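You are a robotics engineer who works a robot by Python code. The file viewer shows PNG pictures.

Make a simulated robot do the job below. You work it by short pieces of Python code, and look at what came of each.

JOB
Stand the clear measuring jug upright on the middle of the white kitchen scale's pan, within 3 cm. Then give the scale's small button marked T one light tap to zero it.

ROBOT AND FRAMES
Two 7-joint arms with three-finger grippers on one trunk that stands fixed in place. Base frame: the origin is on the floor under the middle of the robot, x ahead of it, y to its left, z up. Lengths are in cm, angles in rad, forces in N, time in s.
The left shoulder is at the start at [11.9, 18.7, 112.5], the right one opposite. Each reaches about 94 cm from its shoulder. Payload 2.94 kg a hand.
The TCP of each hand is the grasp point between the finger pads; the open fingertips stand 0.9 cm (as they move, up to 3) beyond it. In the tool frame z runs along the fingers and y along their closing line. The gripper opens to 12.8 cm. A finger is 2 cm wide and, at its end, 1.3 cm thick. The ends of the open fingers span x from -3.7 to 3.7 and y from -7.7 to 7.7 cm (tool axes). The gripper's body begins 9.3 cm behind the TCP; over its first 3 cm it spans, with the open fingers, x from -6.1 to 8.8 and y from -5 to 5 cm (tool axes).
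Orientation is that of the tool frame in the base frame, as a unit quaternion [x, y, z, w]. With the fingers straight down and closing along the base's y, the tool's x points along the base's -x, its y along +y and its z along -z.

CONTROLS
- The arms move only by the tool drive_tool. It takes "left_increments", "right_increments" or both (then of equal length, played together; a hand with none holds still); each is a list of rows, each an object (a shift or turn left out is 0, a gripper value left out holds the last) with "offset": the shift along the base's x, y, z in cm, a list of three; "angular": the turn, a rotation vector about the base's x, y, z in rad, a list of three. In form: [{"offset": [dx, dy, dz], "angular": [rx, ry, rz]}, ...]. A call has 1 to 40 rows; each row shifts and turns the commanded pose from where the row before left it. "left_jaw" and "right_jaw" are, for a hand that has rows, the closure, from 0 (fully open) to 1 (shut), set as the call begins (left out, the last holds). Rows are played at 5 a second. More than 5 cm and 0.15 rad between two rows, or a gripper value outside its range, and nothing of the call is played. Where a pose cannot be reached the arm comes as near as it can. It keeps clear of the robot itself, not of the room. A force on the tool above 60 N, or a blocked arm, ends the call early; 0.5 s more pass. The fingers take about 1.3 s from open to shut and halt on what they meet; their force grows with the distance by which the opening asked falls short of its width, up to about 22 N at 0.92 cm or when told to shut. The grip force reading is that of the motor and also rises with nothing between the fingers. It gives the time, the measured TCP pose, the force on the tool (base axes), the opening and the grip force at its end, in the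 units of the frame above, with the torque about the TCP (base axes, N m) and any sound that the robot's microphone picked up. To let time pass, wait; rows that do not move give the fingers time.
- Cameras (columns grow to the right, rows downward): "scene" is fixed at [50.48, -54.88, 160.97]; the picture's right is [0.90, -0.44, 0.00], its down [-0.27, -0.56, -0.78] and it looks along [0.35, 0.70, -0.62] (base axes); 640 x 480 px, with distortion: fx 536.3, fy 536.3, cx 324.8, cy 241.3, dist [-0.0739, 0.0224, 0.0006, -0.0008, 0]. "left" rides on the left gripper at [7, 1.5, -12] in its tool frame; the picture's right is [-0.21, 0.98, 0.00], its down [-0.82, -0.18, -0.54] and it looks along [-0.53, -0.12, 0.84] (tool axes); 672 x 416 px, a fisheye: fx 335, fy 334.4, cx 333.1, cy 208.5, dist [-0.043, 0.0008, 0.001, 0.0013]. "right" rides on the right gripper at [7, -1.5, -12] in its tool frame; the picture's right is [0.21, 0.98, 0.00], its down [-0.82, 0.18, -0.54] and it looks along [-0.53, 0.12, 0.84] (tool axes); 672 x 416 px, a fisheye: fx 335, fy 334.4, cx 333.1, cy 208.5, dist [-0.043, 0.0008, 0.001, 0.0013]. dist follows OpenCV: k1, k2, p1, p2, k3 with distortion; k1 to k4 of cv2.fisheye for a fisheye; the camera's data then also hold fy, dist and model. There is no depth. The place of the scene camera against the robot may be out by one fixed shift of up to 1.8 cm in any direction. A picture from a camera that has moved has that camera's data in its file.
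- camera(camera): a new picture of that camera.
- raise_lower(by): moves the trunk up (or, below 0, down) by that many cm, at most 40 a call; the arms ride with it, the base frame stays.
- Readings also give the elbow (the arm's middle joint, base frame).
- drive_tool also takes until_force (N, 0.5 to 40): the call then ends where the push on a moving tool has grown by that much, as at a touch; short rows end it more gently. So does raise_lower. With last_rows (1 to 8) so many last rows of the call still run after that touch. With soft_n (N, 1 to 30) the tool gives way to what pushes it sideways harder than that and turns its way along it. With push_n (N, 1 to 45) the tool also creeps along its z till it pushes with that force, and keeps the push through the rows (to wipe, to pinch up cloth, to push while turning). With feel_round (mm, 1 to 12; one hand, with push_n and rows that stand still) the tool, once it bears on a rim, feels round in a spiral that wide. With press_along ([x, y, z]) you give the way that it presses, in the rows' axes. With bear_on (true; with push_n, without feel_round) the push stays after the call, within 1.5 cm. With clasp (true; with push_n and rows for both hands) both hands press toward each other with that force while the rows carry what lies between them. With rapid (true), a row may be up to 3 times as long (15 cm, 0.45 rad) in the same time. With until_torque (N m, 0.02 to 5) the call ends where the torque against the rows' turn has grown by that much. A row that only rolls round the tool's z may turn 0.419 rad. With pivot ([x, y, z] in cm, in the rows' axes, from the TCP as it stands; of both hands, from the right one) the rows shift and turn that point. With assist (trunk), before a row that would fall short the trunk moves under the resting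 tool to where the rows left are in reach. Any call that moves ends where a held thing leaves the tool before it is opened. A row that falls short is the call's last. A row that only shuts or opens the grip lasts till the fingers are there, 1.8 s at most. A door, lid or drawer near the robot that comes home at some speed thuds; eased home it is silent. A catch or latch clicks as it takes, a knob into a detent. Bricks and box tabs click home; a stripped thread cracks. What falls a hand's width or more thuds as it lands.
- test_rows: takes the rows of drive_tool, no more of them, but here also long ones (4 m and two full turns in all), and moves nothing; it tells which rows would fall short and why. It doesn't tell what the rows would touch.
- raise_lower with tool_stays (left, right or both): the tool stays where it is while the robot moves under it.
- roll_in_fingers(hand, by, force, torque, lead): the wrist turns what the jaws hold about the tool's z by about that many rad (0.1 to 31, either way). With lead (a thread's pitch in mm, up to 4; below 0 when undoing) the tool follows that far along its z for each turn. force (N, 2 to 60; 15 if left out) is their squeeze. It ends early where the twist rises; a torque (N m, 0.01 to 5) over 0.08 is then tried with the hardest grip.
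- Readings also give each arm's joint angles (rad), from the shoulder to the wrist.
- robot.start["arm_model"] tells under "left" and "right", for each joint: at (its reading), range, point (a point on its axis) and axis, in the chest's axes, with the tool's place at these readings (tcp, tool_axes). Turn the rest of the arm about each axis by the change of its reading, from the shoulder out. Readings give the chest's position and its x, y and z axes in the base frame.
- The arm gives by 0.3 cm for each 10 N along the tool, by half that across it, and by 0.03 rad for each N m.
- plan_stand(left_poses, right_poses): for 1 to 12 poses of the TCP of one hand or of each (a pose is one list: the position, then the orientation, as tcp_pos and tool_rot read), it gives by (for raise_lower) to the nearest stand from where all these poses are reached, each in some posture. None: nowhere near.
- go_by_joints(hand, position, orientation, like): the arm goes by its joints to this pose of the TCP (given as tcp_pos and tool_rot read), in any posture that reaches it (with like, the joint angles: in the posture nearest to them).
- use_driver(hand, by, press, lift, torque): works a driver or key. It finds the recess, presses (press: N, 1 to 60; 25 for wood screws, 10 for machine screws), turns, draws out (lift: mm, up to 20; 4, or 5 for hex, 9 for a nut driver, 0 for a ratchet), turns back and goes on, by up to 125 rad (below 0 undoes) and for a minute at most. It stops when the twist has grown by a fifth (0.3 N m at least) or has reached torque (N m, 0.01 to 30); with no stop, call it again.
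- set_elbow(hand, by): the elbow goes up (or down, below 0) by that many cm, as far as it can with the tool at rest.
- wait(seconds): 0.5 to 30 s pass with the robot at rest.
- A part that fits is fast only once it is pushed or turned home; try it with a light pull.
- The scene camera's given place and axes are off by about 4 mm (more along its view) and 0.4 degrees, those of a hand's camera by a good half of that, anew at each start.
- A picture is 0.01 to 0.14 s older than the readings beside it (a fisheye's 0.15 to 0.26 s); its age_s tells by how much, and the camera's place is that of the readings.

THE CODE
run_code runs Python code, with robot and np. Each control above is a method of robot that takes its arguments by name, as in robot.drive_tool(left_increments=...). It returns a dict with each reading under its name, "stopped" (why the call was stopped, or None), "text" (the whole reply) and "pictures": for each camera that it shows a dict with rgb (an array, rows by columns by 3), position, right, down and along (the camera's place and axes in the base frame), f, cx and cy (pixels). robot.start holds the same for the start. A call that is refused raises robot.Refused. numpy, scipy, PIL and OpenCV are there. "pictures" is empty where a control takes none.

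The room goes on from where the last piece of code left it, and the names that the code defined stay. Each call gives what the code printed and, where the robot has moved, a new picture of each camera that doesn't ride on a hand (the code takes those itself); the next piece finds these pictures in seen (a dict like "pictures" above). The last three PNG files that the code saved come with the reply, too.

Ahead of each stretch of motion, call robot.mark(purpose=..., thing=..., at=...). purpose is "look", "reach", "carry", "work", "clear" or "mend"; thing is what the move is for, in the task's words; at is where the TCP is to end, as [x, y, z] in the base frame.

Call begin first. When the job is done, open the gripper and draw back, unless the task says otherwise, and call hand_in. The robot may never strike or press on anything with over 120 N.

Request:
begin()

```text
The code runs in /workdir/runs/start0.
clock: 0.0
left_tcp_pos: [54.76, 21.25, 117.49]
left_tool_rot: [-0.001, 1.0, 0.0, 0.0]
left_force: [0.6, -0.1, 0.4]
left_ft_torque: [0.02, 0.03, 0.03]
left_width: 12.82
left_grip_force: 0.1
left_joint angles: [2.429, 1.393, -1.168, 1.667, -1.148, 2.011, -2.199]
left_elbow: [34.74, 43.59, 125.77]
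right_tcp_pos: [50.77, -18.92, 124.72]
right_tool_rot: [0.001, 1.0, 0.001, 0.0]
right_force: [0.5, -0.3, -0.7]
right_ft_torque: [0.0, -0.03, 0.02]
right_width: 12.82
right_grip_force: 0.0
right_joint angles: [2.819, 1.37, -1.489, 1.62, -0.963, 2.011, -2.173]
right_elbow: [31.98, -41.87, 132.56]
trunk travel left (down, up): [-31.7, 23.0]
chest position: [7.13, -0.03, 111.39]
chest axes: [[0.832, -0.0002, -0.5547], [0.0002, 1.0, 0.0], [0.5547, -0.0001, 0.832]]
at 0 s; pictures: scene
```

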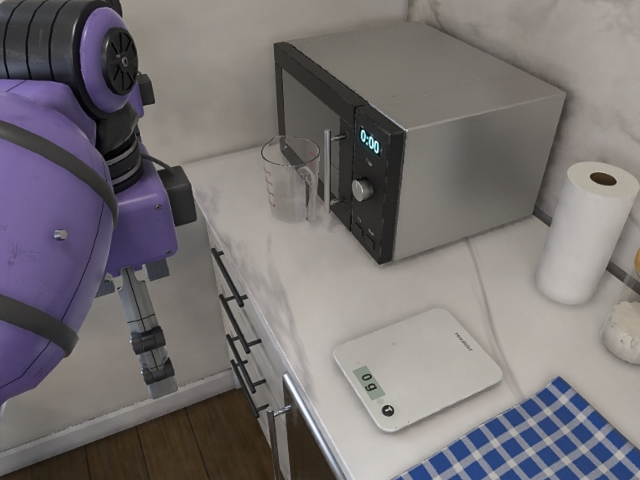

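```python
from PIL import Image
import cv2, json
print({k:(v if k not in ('pictures','text') else None) for k,v in robot.start.items()})
P={}
for c in ['scene','left','right']:
    r=robot.camera(camera=c)
    p=r['pictures'][c]; P[c]=p
    print(c,{k:v for k,v in p.items() if k!='rgb'})
    im=Image.fromarray(p['rgb']); im=im.resize((im.width*2,im.height*2),Image.LANCZOS); im.save(f'{c}0.png')
```

```text
{'stopped': None, 'text': None, 'clock': 0.0, 'left_tcp_pos': [54.76, 21.25, 117.49], 'left_tool_rot': [-0.001, 1.0, 0.0, 0.0], 'left_force': [0.6, -0.1, 0.4], 'left_ft_torque': [0.02, 0.03, 0.03], 'left_width': 12.82, 'left_grip_force': 0.1, 'left_joint angles': [2.429, 1.393, -1.168, 1.667, -1.148, 2.011, -2.199], 'left_elbow': [34.74, 43.59, 125.77], 'right_tcp_pos': [50.77, -18.92, 124.72], 'right_tool_rot': [0.001, 1.0, 0.001, 0.0], 'right_force': [0.5, -0.3, -0.7], 'right_ft_torque': [0.0, -0.03, 0.02], 'right_width': 12.82, 'right_grip_force': 0.0, 'right_joint angles': [2.819, 1.37, -1.489, 1.62, -0.963, 2.011, -2.173], 'right_elbow': [31.98, -41.87, 132.56], 'trunk travel left (down, up)': [-31.7, 23.0], 'chest position': [7.13, -0.03, 111.39], 'chest axes': [[0.832, -0.0002, -0.5547], [0.0002, 1.0, 0.0], [0.5547, -0.0001, 0.832]], 'pictures': None, 'arm_model': {'left': {'at': [2.42967, 1.39225, -1.16832, 1.66661, -1.1486, 2.00992, -2.19981], 'range': [[-1.15192, 2.96706], [-0.40143, 2.56563], [-2.56563, 2.56563], [0.03491, 2.51327], [-2.86234, 2.86234], [-2.00713, 2.00713], [-3.00197, 3.00197]], 'point': [[2.0, 12.56, 0.0], [3.41, 18.74, 3.62], [6.69, 26.87, 10.12], [15.1, 43.78, 27.51], [18.34, 38.04, 36.56], [23.07, 21.33, 51.41], [26.12, 21.32, 46.84]], 'axis': [[0.0, -0.9553, -0.2955], [-0.7571, -0.1931, 0.6241], [-0.3009, -0.745, -0.5954], [0.9238, -0.0725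, -0.376], [-0.2071, 0.7314, -0.6498], [0.6724, 0.5889, 0.4485], [-0.5552, 0.0004, 0.8317]], 'slides': [False, False, False, False, False, False, False], 'tcp': [36.28, 21.32, 31.62], 'tool_axes': [[-0.8317, -0.0006, -0.5552], [-0.0002, 1.0, -0.0007], [0.5552, -0.0004, -0.8317]]}, 'right': {'at': [2.81871, 1.36921, -1.48807, 1.62036, -0.96412, 2.00992, -2.17311], 'range': [[-1.15192, 2.96706], [-0.40143, 2.56563], [-2.56563, 2.56563], [0.03491, 2.51327], [-2.86234, 2.86234], [-2.00713, 2.00713], [-3.00197, 3.00197]], 'point': [[2.0, -12.56, 0.0], [2.69, -18.62, 4.01], [4.35, -26.29, 11.6], [8.86, -41.98, 31.41], [11.42, -36.07, 40.56], [15.79, -19.06, 55.19], [18.84, -19.05, 50.61]], 'axis': [[0.0, -0.9553, 0.2955], [0.9483, -0.0938, -0.3032], [0.1526, -0.703, 0.6947], [-0.9681, 0.0352, 0.2483], [0.1912, 0.7443, 0.6399], [-0.6853, 0.5679, -0.4559], [0.5548, 0.0016, -0.832]], 'slides': [False, False, False, False, False, False, False], 'tcp': [29.0, -19.02, 35.38], 'tool_axes': [[-0.832, 0.0017, -0.5548], [0.0005, 1.0, 0.0022], [0.5548, 0.0016, -0.832]]}}}
scene {'position': array([ 50.48, -54.88, 160.97]), 'right': array([ 0.8964, -0.4432,  0.    ]), 'down': array([-0.2748, -0.5558, -0.7846]), 'along': array([ 0.3477,  0.7033, -0.6201]), 'f': 536.3, 'cx': 324.8, 'cy': 241.3, 'fy': 536.3, 'dist': array([-0.0739,  0.0224,  0.0006, -0.0008,  0.    ]), 'model': 'radial', 'age_s': 0.105}
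left {'position': array([ 47.77,  22.83, 129.53]), 'right': array([ 0.2145,  0.9767, -0.0014]), 'down': array([ 0.8217, -0.1797,  0.5408]), 'along': array([ 0.5279, -0.1172, -0.8411]), 'f': 335.0, 'cx': 333.1, 'cy': 208.5, 'fy': 334.4, 'dist': array([-0.043 ,  0.0008,  0.001 ,  0.0013]), 'model': 'fisheye', 'age_s': 0.185}
right {'position': array([ 43.82, -20.67, 136.82]), 'right': array([-0.2122,  0.9772,  0.0016]), 'down': array([0.8221, 0.1777, 0.5409]), 'along': array([ 0.5284,  0.1161, -0.841 ]), 'f': 335.0, 'cx': 333.1, 'cy': 208.5, 'fy': 334.4, 'dist': array([-0.043 ,  0.0008,  0.001 ,  0.0013]), 'model': 'fisheye', 'age_s': 0.222}
at 0 s; pictures: scene0.png, left0.png, right0.png
```

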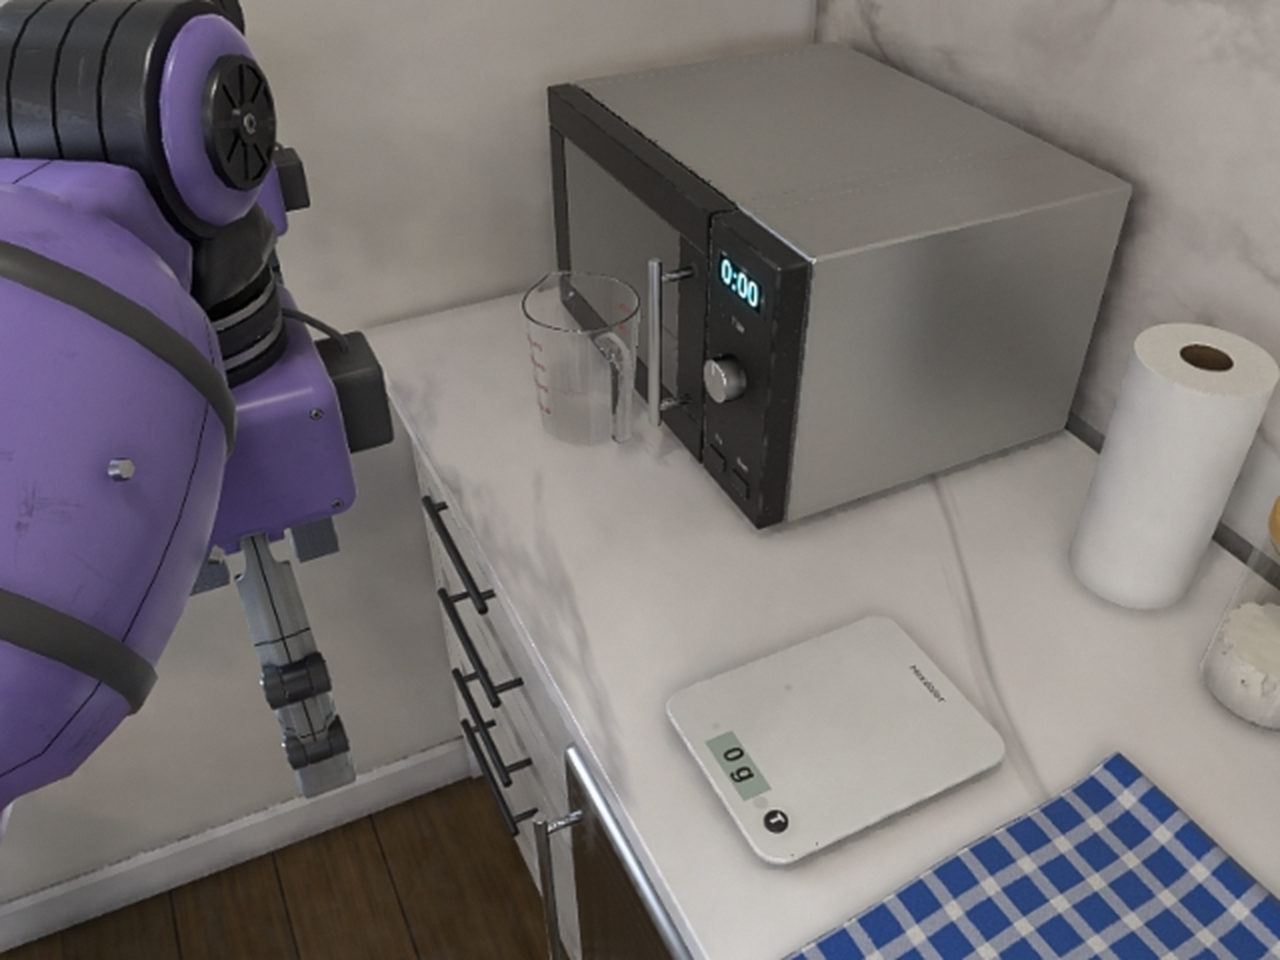

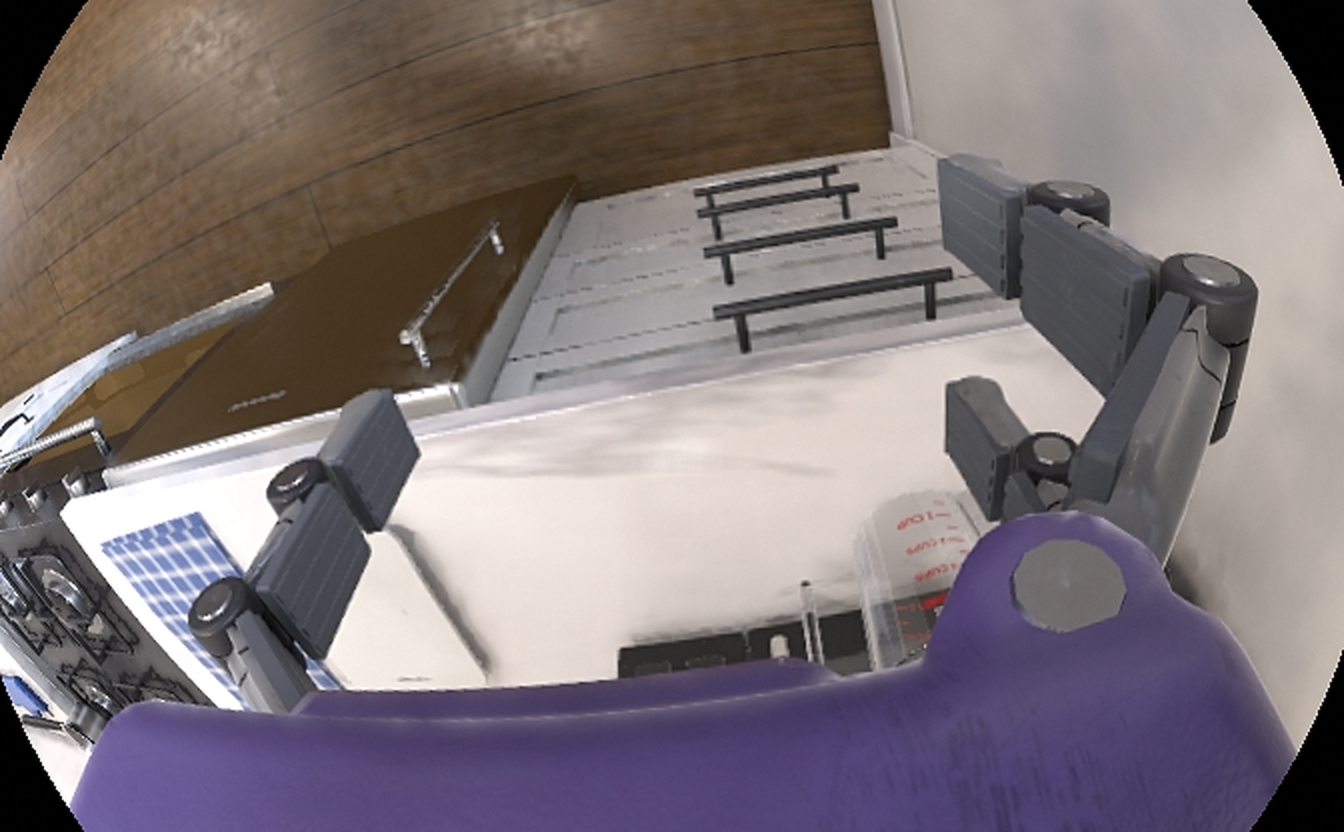

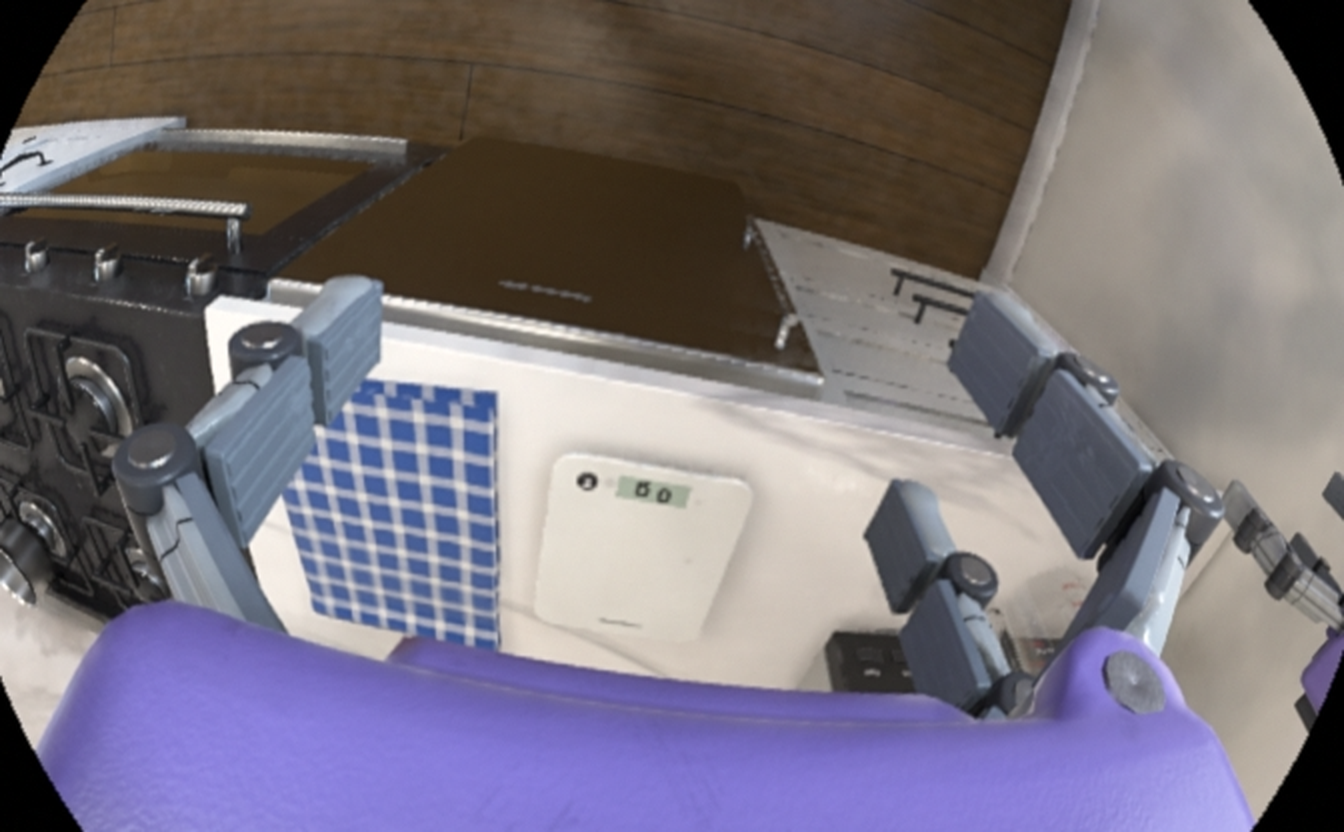

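```python
from scipy.spatial.transform import Rotation as Rot
from scipy.optimize import least_squares
np.set_printoptions(precision=3,suppress=True)
def KD(p):
    return np.array([[p['f'],0,p['cx']],[0,p['fy'],p['cy']],[0,0,1.]]),np.array(p['dist'],float)
def ray(p,uv):
    K,D=KD(p); a=np.array(uv,float).reshape(1,1,2)
    if p['model']=='fisheye':
        x=(uv[0]-p['cx'])/p['f']; y=(uv[1]-p['cy'])/p['fy']; td=np.hypot(x,y); t=td
        for _ in range(20): t=td/(1+D[0]*t**2+D[1]*t**4+D[2]*t**6+D[3]*t**8)
        v=np.array([np.sin(t)*x/td,np.sin(t)*y/td,np.cos(t)])
    else:
        n=cv2.undistortPoints(a,K,D).ravel(); v=np.array([n[0],n[1],1.])
    d=v[0]*np.array(p['right'])+v[1]*np.array(p['down'])+v[2]*np.array(p['along'])
    return np.array(p['position'],float),d/np.linalg.norm(d)
def proj(p,X):
    X=np.atleast_2d(np.array(X,float))-p['position']
    c=np.stack([X@p['right'],X@p['down'],X@p['along']],1)
    K,D=KD(p)
    if p['model']=='fisheye':
        r=np.hypot(c[:,0],c[:,1]); t=np.arctan2(r,c[:,2]); td=t*(1+D[0]*t**2+D[1]*t**4+D[2]*t**6+D[3]*t**8)
        return np.stack([p['cx']+p['f']*td*c[:,0]/r,p['cy']+p['fy']*td*c[:,1]/r],1)
    return cv2.projectPoints(c.reshape(-1,1,3),np.zeros(3),np.zeros(3),K,D)[0].reshape(-1,2)
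def onz(p,uv,z):
    o,d=ray(p,uv); return o+d*(z-o[2])/d[2]
def tri(obs):
    A=np.zeros((3,3));b=np.zeros(3);R=[ray(p,uv) for p,uv in obs]
    for o,d in R:
        M=np.eye(3)-np.outer(d,d);A+=M;b+=M@o
    X=np.linalg.solve(A,b)
    return X,[round(float(np.linalg.norm(np.cross(X-o,d))),2) for o,d in R]
def crop(p,box,s,name,pts=None,grid=10,enh=False):
    x0,y0,x1,y1=box
    a=p['rgb'][y0:y1,x0:x1]
    if enh:
        lo,hi=np.percentile(a,[1,99.5]); a=np.clip((a.astype(float)-lo)/(hi-lo)*255,0,255).astype(np.uint8)
    a=cv2.resize(a,None,fx=s,fy=s,interpolation=cv2.INTER_CUBIC).copy()
    if grid:
        for x in range((x0+grid-1)//grid*grid,x1,grid):
            X=int((x-x0+.5)*s); cv2.line(a,(X,0),(X,8),(255,255,0),1); cv2.putText(a,str(x),(X-12,20),0,0.35,(255,255,0),1)
        for y in range((y0+grid-1)//grid*grid,y1,grid):
            Y=int((y-y0+.5)*s); cv2.line(a,(0,Y),(8,Y),(255,255,0),1); cv2.putText(a,str(y),(10,Y+4),0,0.35,(255,255,0),1)
    if pts is not None:
        for u,v in pts:
            if np.isfinite(u) and abs(u)<3000 and abs(v)<3000: cv2.circle(a,(int((u-x0+.5)*s),int((v-y0+.5)*s)),1,(0,255,0),-1)
    Image.fromarray(a).save(name)
crop(P['scene'],(245,120,355,240),9,'a.png',enh=True)
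crop(P['scene'],(320,295,515,445),6,'b.png')
crop(P['right'],(255,215,390,335),8,'c.png')
print(tri([(P['scene'],(388,410.5)),(P['right'],(293,240.5))]))
```

```text
(array([ 77.634, -19.602,  95.451]), [0.54, 0.54])
at 0 s; pictures: a.png, b.png, c.png
```

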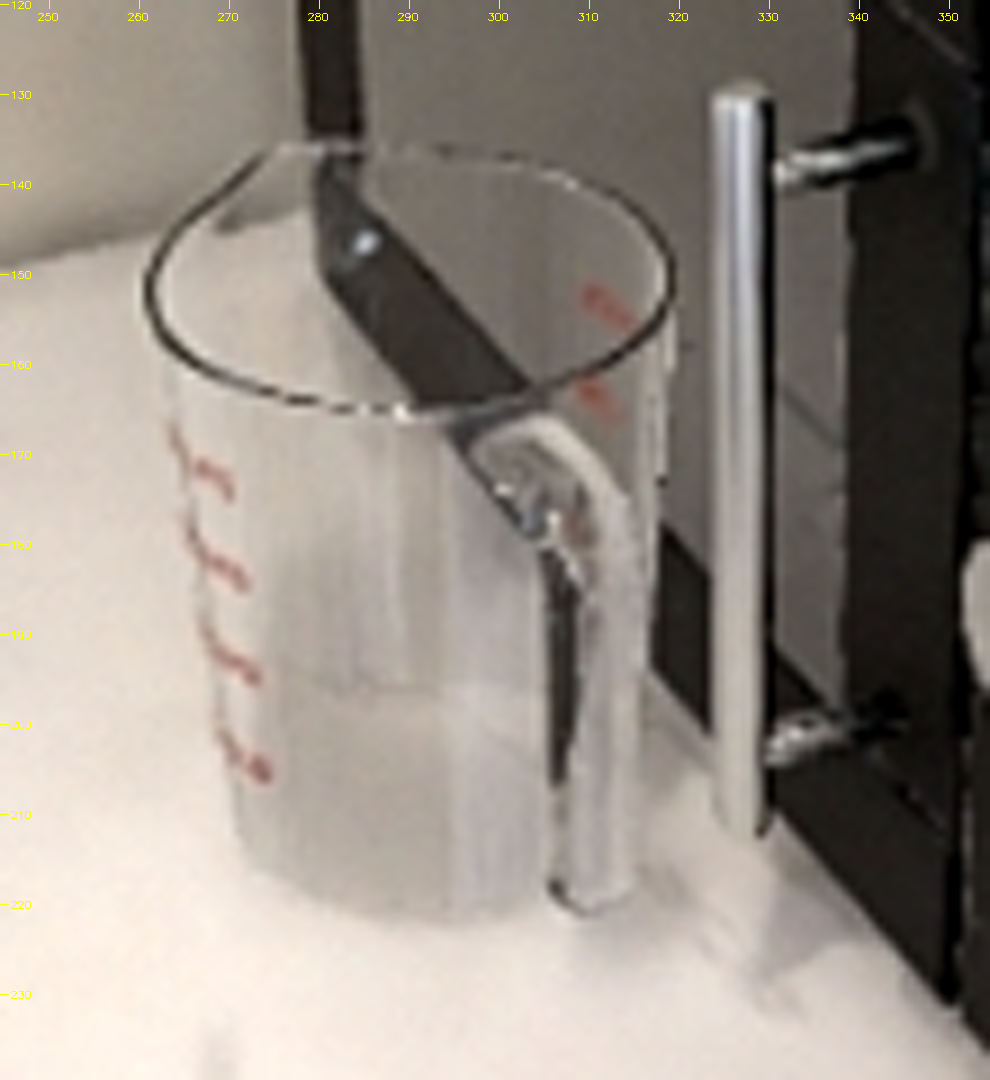

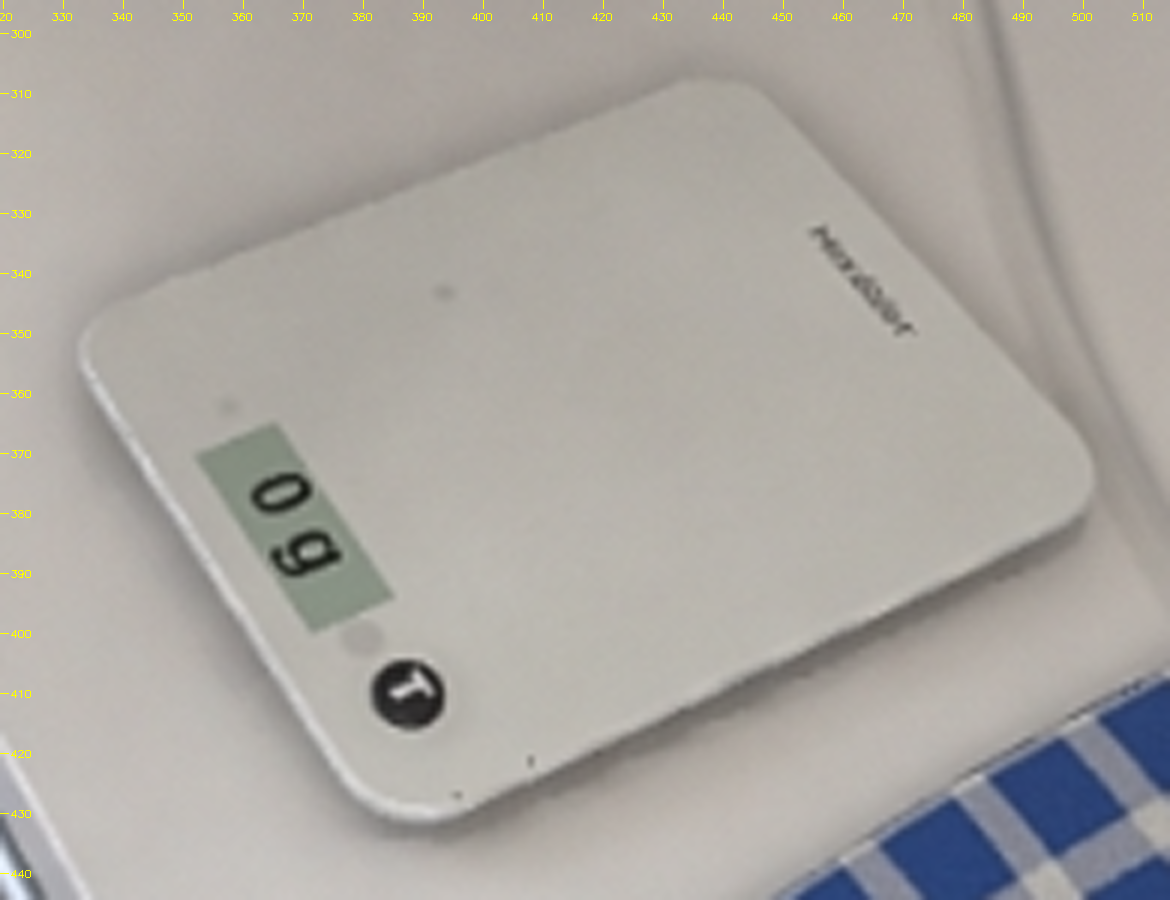

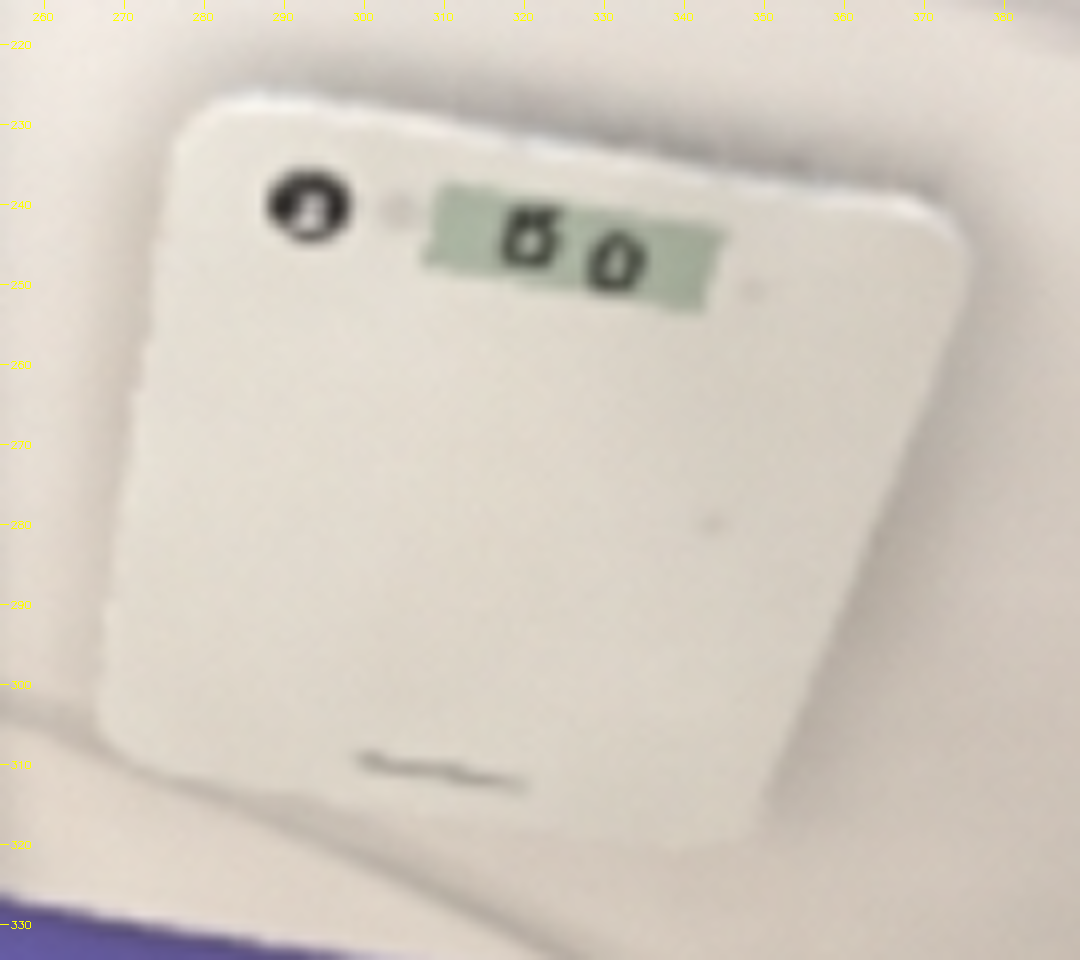

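```python
crop(P['left'],(295,225,505,350),6,'a.png',enh=True)
crop(P['scene'],(195,180,400,440),4,'b.png',grid=20)
crop(P['right'],(350,90,570,360),4,'c.png',grid=20)
```

```text
at 0 s; pictures: a.png, b.png, c.png
```

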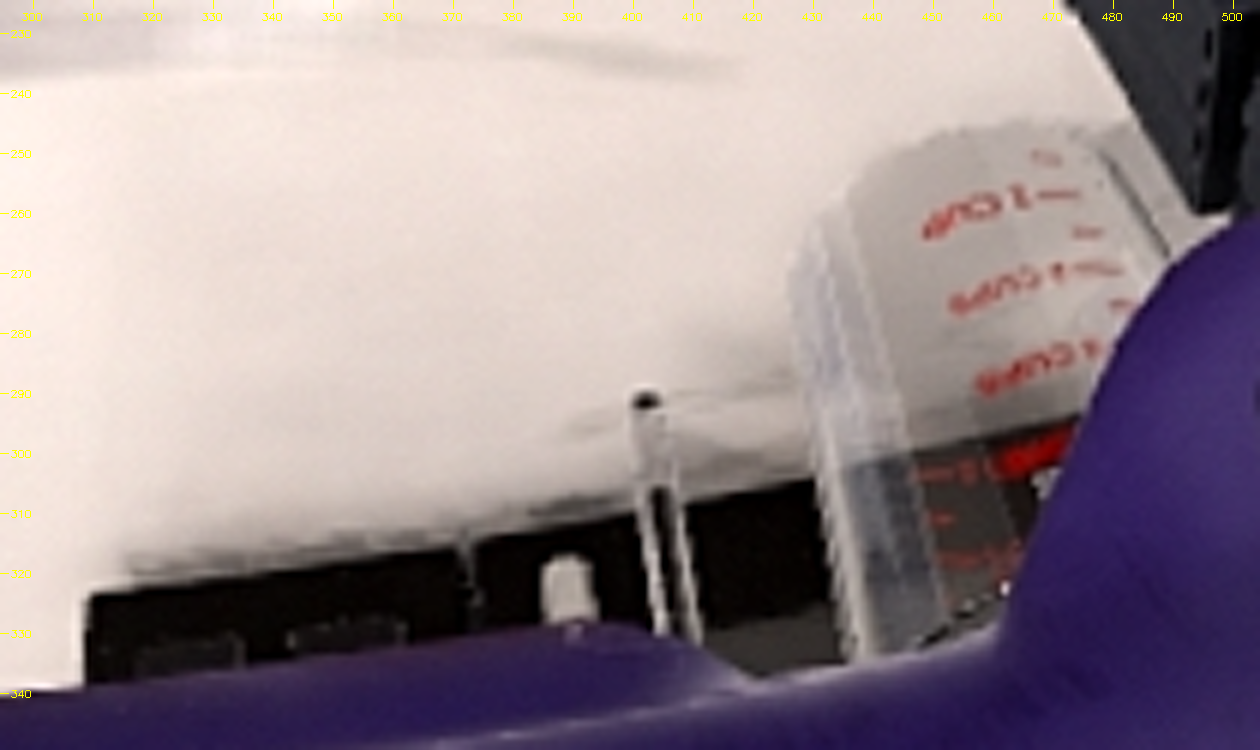

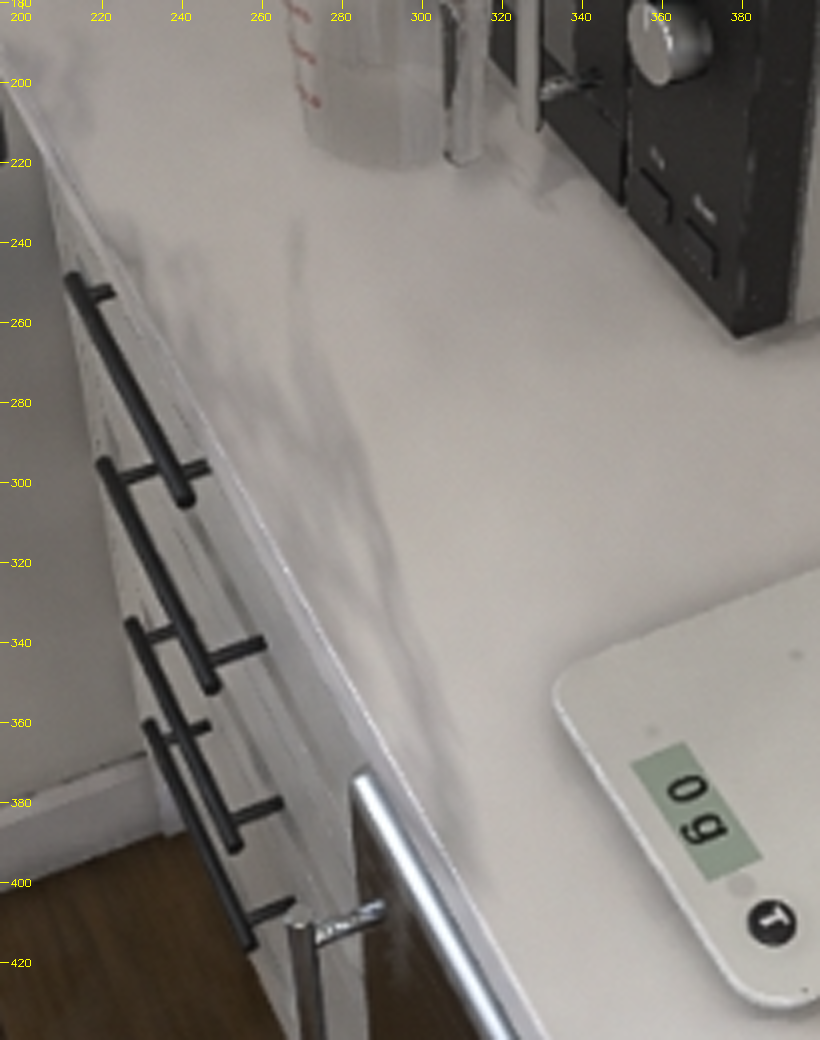

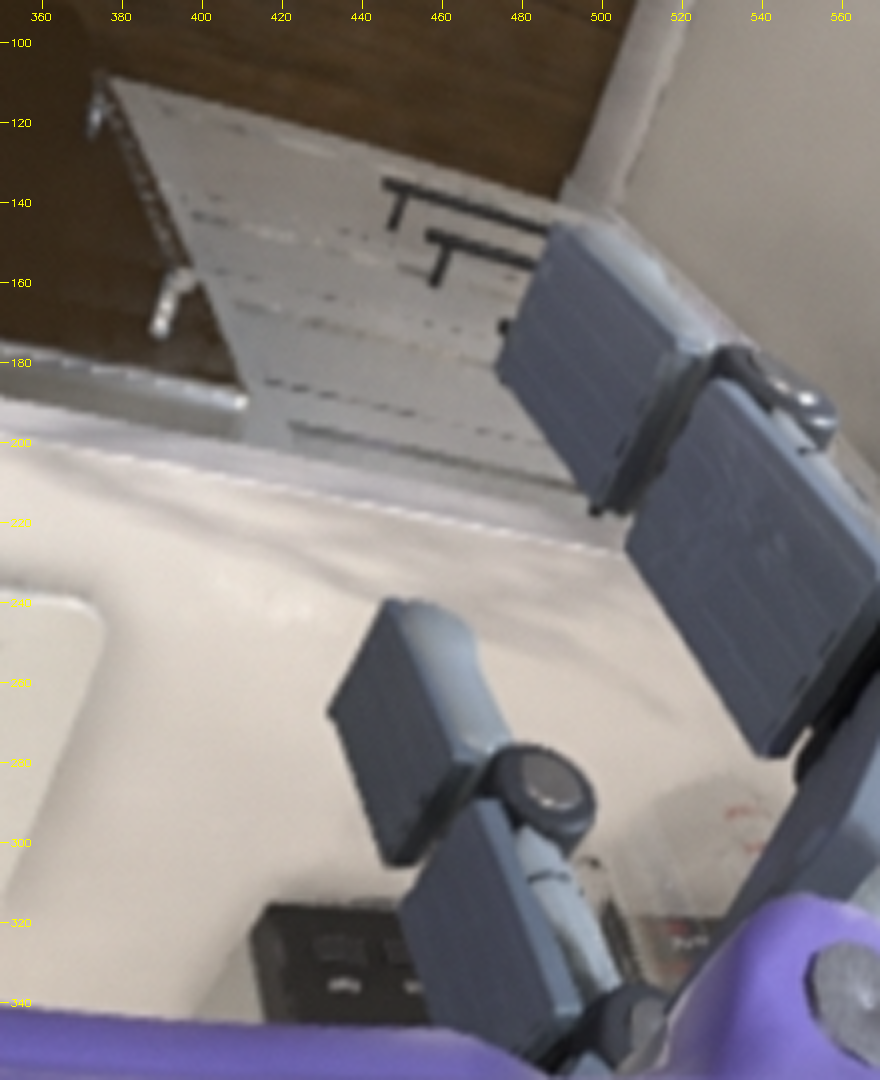

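```python
crop(P['left'],(180,70,500,230),4,'a.png',grid=20)
crop(P['left'],(10,180,270,370),5,'b.png',grid=20)
crop(P['right'],(80,120,290,340),5,'c.png',grid=20)
```

```text
at 0 s; pictures: a.png, b.png, c.png
```

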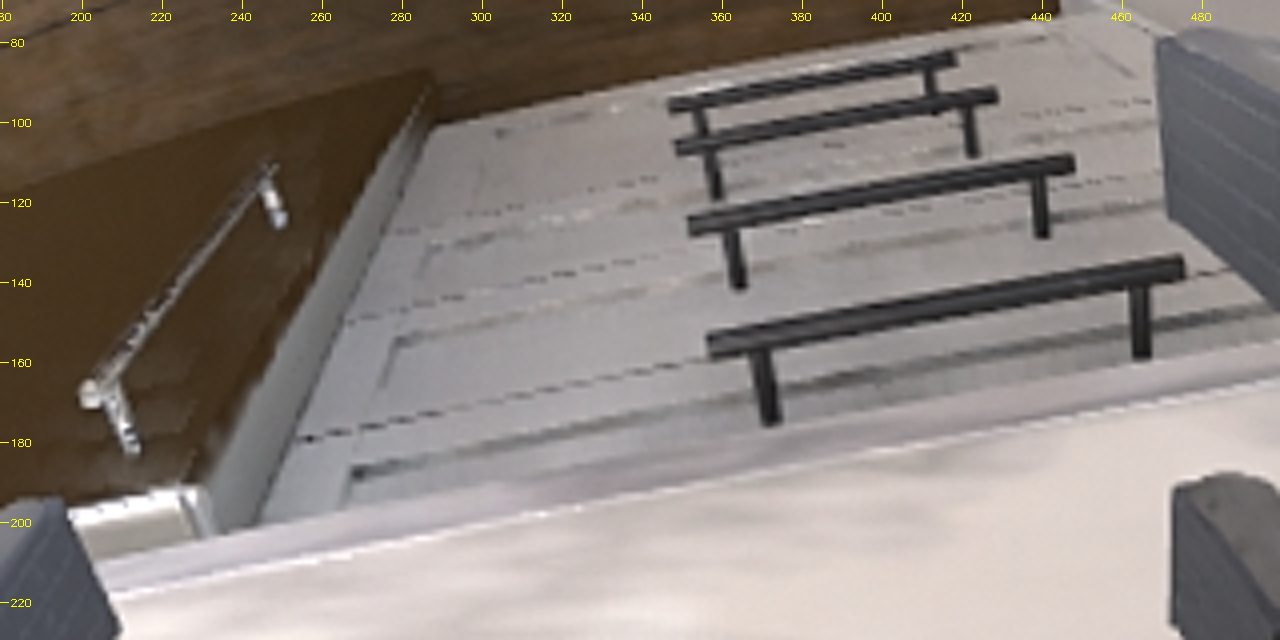

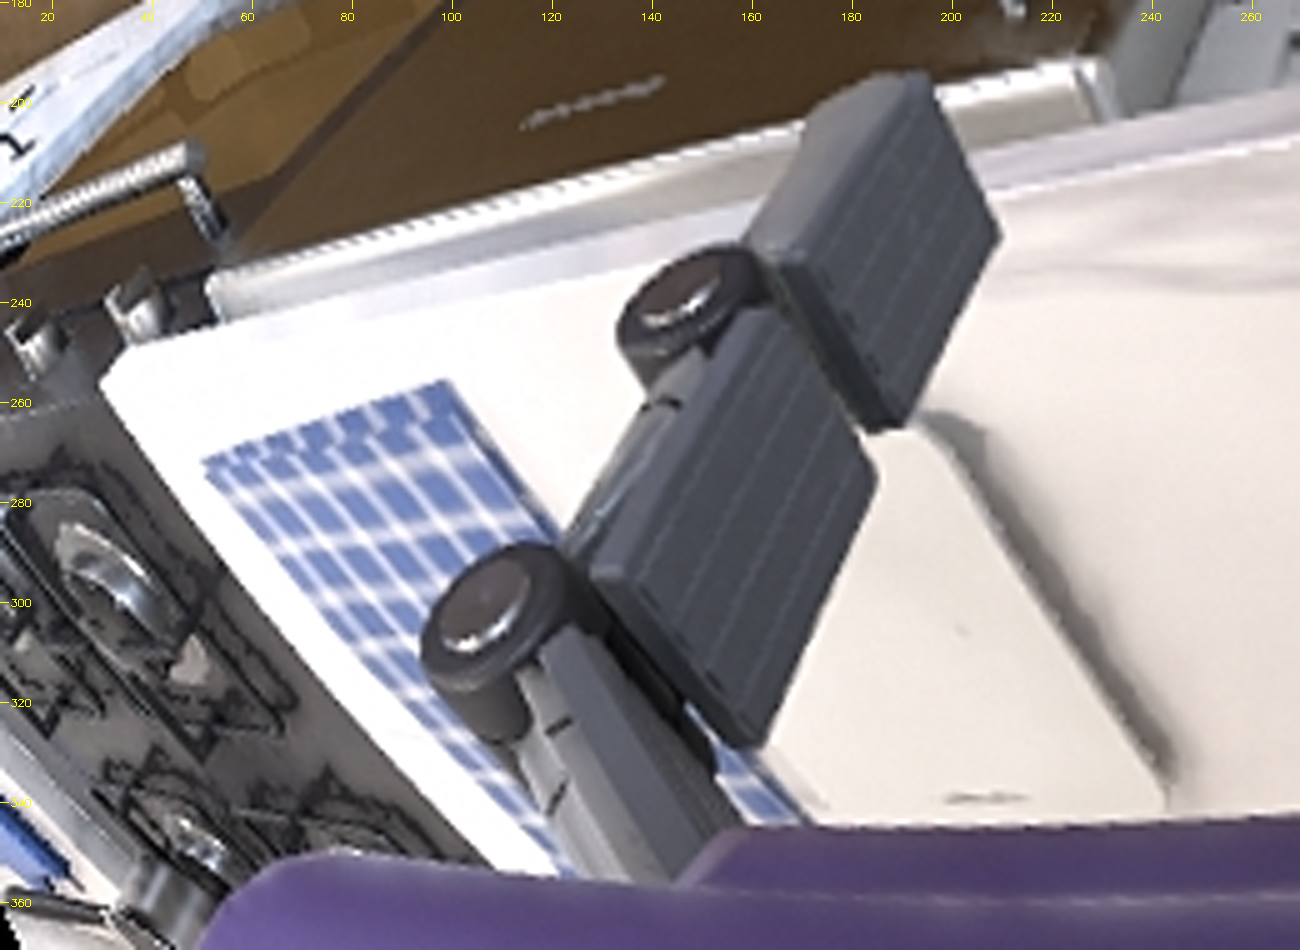

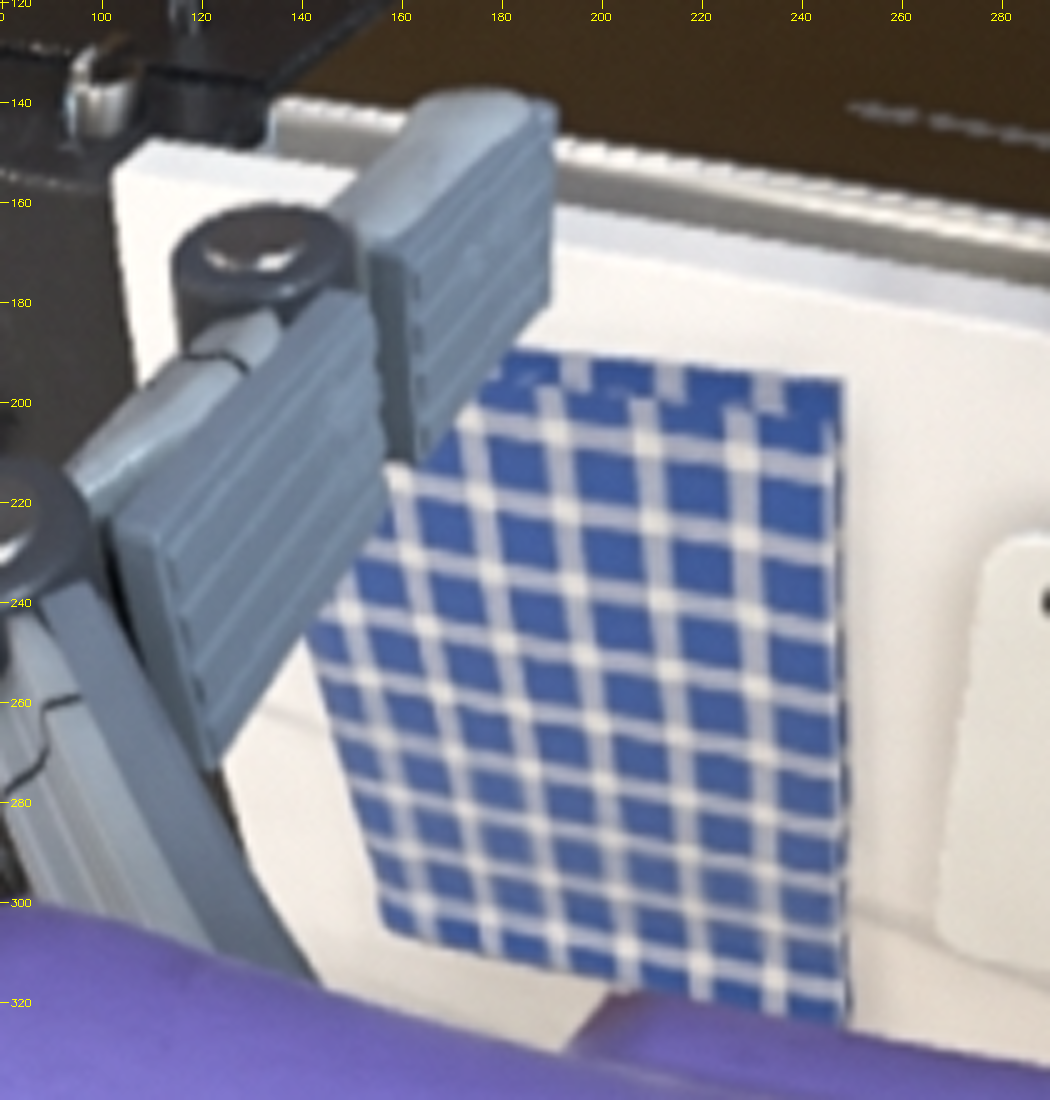

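```python
L={
'T':dict(scene=(387.7,410.1),right=(293.2,240.1)),
'd1':dict(scene=(352,370.2),right=(345.3,243)),
'd2':dict(scene=(365.3,365),right=(342,253.6)),
'd3':dict(scene=(385.5,394),right=(307,247.6)),
'd4':dict(scene=(371.8,400),right=(309.5,237.3)),
's1':dict(scene=(393.6,343.3),right=(343.5,280),left=(202.3,305.6)),
's2':dict(scene=(357.6,362.2),right=(348.5,250.6)),
'l1':dict(scene=(455,332.5),right=(320.3,312.8),left=(215,338.8)),
'l2':dict(scene=(472,350),right=(299,309.3),left=(198.7,339.2)),
'mw':dict(scene=(379,263.7),right=(417,315.3),left=(309.3,323.5)),
'mwh':dict(scene=(327.3,211.5),left=(402.2,291),right=(497.5,305)),
'h1a':dict(scene=(212.3,248.5),left=(475.6,136.2)),
'h1b':dict(scene=(241,304.3),left=(356.4,156)),
'h2a':dict(scene=(220.3,294.6),left=(448.2,110.3)),
'h2b':dict(scene=(247.6,351),left=(351.6,126)),
'h3a':dict(scene=(227,335),left=(429,93.2)),
'h3b':dict(scene=(253.3,391),left=(348.3,106.3),right=(456,148.2)),
'h4a':dict(scene=(231.6,360),left=(418.6,84.2)),
'h4b':dict(scene=(257,415.8),left=(346.6,95.8),right=(445,135.3)),
'fr':dict(scene=(269.5,411),left=(201.8,168),right=(396.5,159.5)),
'cl':dict(left=(99.6,255.5),right=(248.5,195.5)),
'cc':dict(left=(29.7,256.3),right=(102.5,154.5)),
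'cc2':dict(left=(35,249),right=(110,147.7)),
}
def adj(p,x):
    q=dict(p); R=Rot.from_rotvec(x[3:6]).as_matrix()
    q['position']=p['position']+x[:3]
    for k in ('right','down','along'): q[k]=R@p[k]
    return q
names=list(L)
X0=np.array([tri([(P[c],uv) for c,uv in L[n].items()])[0] for n in names])
for n,x in zip(names,X0): print(n,tri([(P[c],uv) for c,uv in L[n].items()]))
cams=['scene','left','right']
flat=['T','d1','d2','d3','d4','s1','s2','l1','l2']
def res(v):
    Q={c:adj(P[c],v[6*i:6*i+6]) for i,c in enumerate(cams)}
    X=v[18:].reshape(-1,3); r=[]
    for n,x in zip(names,X):
        for c,uv in L[n].items(): r+=list((proj(Q[c],x)[0]-uv)/0.6)
    r+=list(v[0:3]/1.0)+list(v[3:6]/0.006)+list(v[6:9]/.25)+list(v[9:12]/.004)+list(v[12:15]/.25)+list(v[15:18]/.004)
    z=np.array([X[names.index(n),2] for n in flat]); r+=list((z-z.mean())/0.08)
    return np.array(r)
s=least_squares(res,np.r_[np.zeros(18),X0.ravel()],loss='soft_l1')
print(s.x[:18].reshape(3,6),s.cost)
Q={c:adj(P[c],s.x[6*i:6*i+6]) for i,c in enumerate(cams)}
scene_adj=s.x[:6]
LM=dict(zip(names,s.x[18:].reshape(-1,3)))
for n in names: print(n,LM[n])
```

```text
T (array([ 77.589, -19.562,  95.458]), [0.58, 0.58])
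d1 (array([ 76.337, -11.321,  95.599]), [0.64, 0.64])
d2 (array([ 78.667, -11.306,  95.515]), [0.64, 0.64])
d3 (array([ 78.707, -17.119,  95.422]), [0.63, 0.63])
d4 (array([ 76.415, -17.122,  95.511]), [0.58, 0.58])
s1 (array([85.42 , -9.025, 94.185]), [0.91, 0.69, 0.48])
s2 (array([ 77.803, -10.413,  95.602]), [0.68, 0.68])
l1 (array([ 95.609, -11.539,  94.173]), [0.93, 0.5, 0.57])
l2 (array([ 95.845, -15.756,  93.986]), [1.0, 0.6, 0.55])
mw (array([93.215,  8.69 , 94.082]), [1.17, 0.7, 0.67])
mwh (array([89.148, 26.045, 94.713]), [3.09, 1.85, 1.43])
h1a (array([68.827, 40.979, 83.947]), [0.65, 0.65])
h1b (array([68.985, 21.931, 83.26 ]), [0.58, 0.58])
h2a (array([68.89 , 41.01 , 69.494]), [0.61, 0.61])
h2b (array([68.975, 21.887, 68.878]), [0.57, 0.57])
h3a (array([68.877, 41.023, 54.94 ]), [0.55, 0.55])
h3b (array([69.153, 21.51 , 53.539]), [1.03, 0.6, 1.07])
h4a (array([68.875, 40.992, 44.775]), [0.62, 0.62])
h4b (array([69.12 , 21.471, 43.217]), [1.08, 0.71, 1.14])
fr (array([65.386, -3.595, 82.106]), [0.51, 0.35, 0.53])
cl (array([ 72.585, -28.212,  91.591]), [0.08, 0.08])
cc (array([ 69.48 , -56.601,  91.711]), [0.16, 0.16])
cc2 (array([ 69.37 , -56.666,  88.968]), [0.17, 0.17])
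[[ 0.371 -0.19  -1.181 -0.01   0.002  0.002]
 [-0.031  0.018  0.019  0.001 -0.006 -0.   ]
 [ 0.009 -0.006  0.029  0.001  0.001 -0.001]] 50.83761638890086
T [ 78.488 -19.751  93.461]
d1 [ 77.277 -11.245  93.445]
d2 [ 79.605 -11.268  93.448]
d3 [ 79.609 -17.256  93.453]
d4 [ 77.317 -17.238  93.453]
s1 [85.841 -9.488 93.431]
s2 [ 78.773 -10.311  93.45 ]
l1 [ 96.065 -12.003  93.451]
l2 [ 96.227 -16.24   93.413]
mw [93.737  8.419 93.209]
mwh [87.189 25.229 94.79 ]
h1a [69.951 42.181 80.47 ]
h1b [69.804 21.822 80.72 ]
h2a [69.977 42.14  65.481]
h2b [69.808 21.814 65.882]
h3a [69.95  42.096 50.412]
h3b [69.834 21.779 50.918]
h4a [69.947 42.029 39.879]
h4b [69.848 21.779 40.235]
fr [65.79  -4.046 80.852]
cl [ 72.649 -28.192  91.626]
cc [ 69.54  -56.592  91.72 ]
cc2 [ 69.439 -56.659  88.971]
at 0 s; pictures: none, as the robot has not moved
```

```python
L.pop('mwh'); names=list(L)
X0=np.array([LM[n] for n in names])
s=least_squares(res,np.r_[np.zeros(18),X0.ravel()],loss='soft_l1')
print(s.x[:18].reshape(3,6),s.cost)
Q={c:adj(P[c],s.x[6*i:6*i+6]) for i,c in enumerate(cams)}
scene_adj=s.x[:6]
LM=dict(zip(names,s.x[18:].reshape(-1,3)))
for n in names: print(n,LM[n],[np.round(proj(Q[c],LM[n])[0]-uv,1) for c,uv in L[n].items()])
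S=Q['scene']
zs=LM['T'][2]
print('scale edges')
for uv in [(345,342),(432,308),(448,311),(499,366),(497,380),(400,429),(378,425),(334,357)]: print(uv,onz(S,uv,zs))
for uv in [(286,226.5),(366,239),(375.5,250),(350,314),(276,235),(267,302)]: print(uv,onz(Q['right'],uv,zs))
zc=91.7
print('counter edge',[onz(S,uv,zc) for uv in [(196,202),(266,322),(331,438)]])
print([onz(Q['left'],uv,zc) for uv in [(210,218.5),(360,191),(490,166)]])
print([onz(Q['right'],uv,zc) for uv in [(352,199.5),(500,226.5)]])
print('jug base',[onz(S,uv,zc) for uv in [(271.5,213),(280,219.5),(293,222),(304,221)]])
print('jug base L',[onz(Q['left'],uv,zc) for uv in [(427,268),(437,255.5),(450,247.5),(465,244.5)]])
```

```text
[[ 0.322 -0.226 -1.107 -0.008  0.003  0.001]
 [ 0.025  0.005 -0.019 -0.    -0.005 -0.   ]
 [-0.045  0.009  0.068  0.002  0.     0.   ]] 10.314417909341309
T [ 78.399 -19.648  93.586] [array([0.1, 0.2]), array([ 0.3, -0. ])]
d1 [ 77.194 -11.142  93.572] [array([-0. ,  0.1]), array([0., 0.])]
d2 [ 79.522 -11.165  93.574] [array([ 0.1, -0.1]), array([-0. , -0.1])]
d3 [ 79.521 -17.153  93.578] [array([0. , 0.2]), array([0.2, 0.1])]
d4 [ 77.23  -17.135  93.579] [array([0.1, 0. ]), array([ 0.1, -0.1])]
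s1 [85.746 -9.393 93.559] [array([ 0.1, -0.2]), array([0.1, 0.1]), array([-0.2, -0.2])]
s2 [ 78.691 -10.208  93.576] [array([0. , 0.2]), array([0.1, 0.1])]
l1 [ 95.96  -11.921  93.575] [array([-0.1, -0.3]), array([-0.7, -0.2]), array([ 0.2, -0.1])]
l2 [ 96.118 -16.146  93.533] [array([-0.3,  0. ]), array([-0.2,  0.6]), array([-0.1,  0.1])]
mw [93.589  8.462 93.391] [array([-0.1,  0.1]), array([-0.1, -0.2]), array([0.1, 0.3])]
h1a [69.752 41.89  81.048] [array([ 0.1, -0.1]), array([-0. , -0.1])]
h1b [69.667 21.78  81.118] [array([-0.1,  0.1]), array([0. , 0.1])]
h2a [69.784 41.853 66.183] [array([ 0.1, -0.1]), array([-0. , -0.1])]
h2b [69.662 21.759 66.384] [array([-0.1,  0.1]), array([0. , 0.1])]
h3a [69.754 41.808 51.238] [array([ 0.2, -0.2]), array([-0.1, -0.3])]
h3b [69.664 21.712 51.512] [array([-0. ,  0.2]), array([-0. ,  0.2]), array([0.3, 0.1])]
h4a [69.745 41.739 40.795] [array([ 0., -0.]), array([-0., -0.])]
h4b [69.662 21.709 40.915] [array([-0.1,  0.4]), array([0. , 0.4]), array([0.4, 0.1])]
fr [65.702 -3.932 81.134] [array([ 0. , -1.7]), array([ 0.1, -0.1]), array([-1.2, -0.7])]
cl [ 72.599 -28.077  91.732] [array([-0.1, -0.4]), array([-0. ,  0.3])]
cc [ 69.498 -56.404  91.84 ] [array([0. , 0.1]), array([ 0., -0.])]
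cc2 [ 69.395 -56.461  89.107] [array([0. , 0.1]), array([ 0. , -0.1])]
scale edges
(345, 342) [78.844 -5.737 93.586]
(432, 308) [95.752 -5.698 93.586]
(448, 311) [97.8   -7.511 93.586]
(499, 366) [ 97.889 -20.65   93.586]
(497, 380) [ 95.873 -22.579  93.586]
(400, 429) [ 78.338 -22.986  93.586]
(378, 425) [ 75.931 -21.077  93.586]
(334, 357) [75.884 -7.665 93.586]
(286, 226.5) [ 75.914 -21.231  93.586]
(366, 239) [75.671 -8.006 93.586]
(375.5, 250) [77.639 -5.771 93.586]
(350, 314) [95.15  -5.805 93.586]
(276, 235) [ 77.994 -22.633  93.586]
(267, 302) [ 95.256 -22.68   93.586]
counter edge [array([68.686, 46.224, 91.7  ]), array([69.588,  5.556, 91.7  ]), array([ 69.69 , -18.962,  91.7  ])]
[array([69.671, -0.274, 91.7  ]), array([69.898, 21.554, 91.7  ]), array([69.653, 39.817, 91.7  ])]
[array([ 69.867, -11.746,  91.7  ]), array([69.543, 16.77 , 91.7  ])]
jug base [array([82.315, 34.785, 91.7  ]), array([83.062, 31.771, 91.7  ]), array([85.198, 29.724, 91.7  ]), array([87.441, 29.017, 91.7  ])]
jug base L [array([86.136, 29.749, 91.7  ]), array([83.831, 31.458, 91.7  ]), array([82.71 , 33.606, 91.7  ]), array([82.746, 36.119, 91.7  ])]
at 0 s; pictures: none, as the robot has not moved
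```

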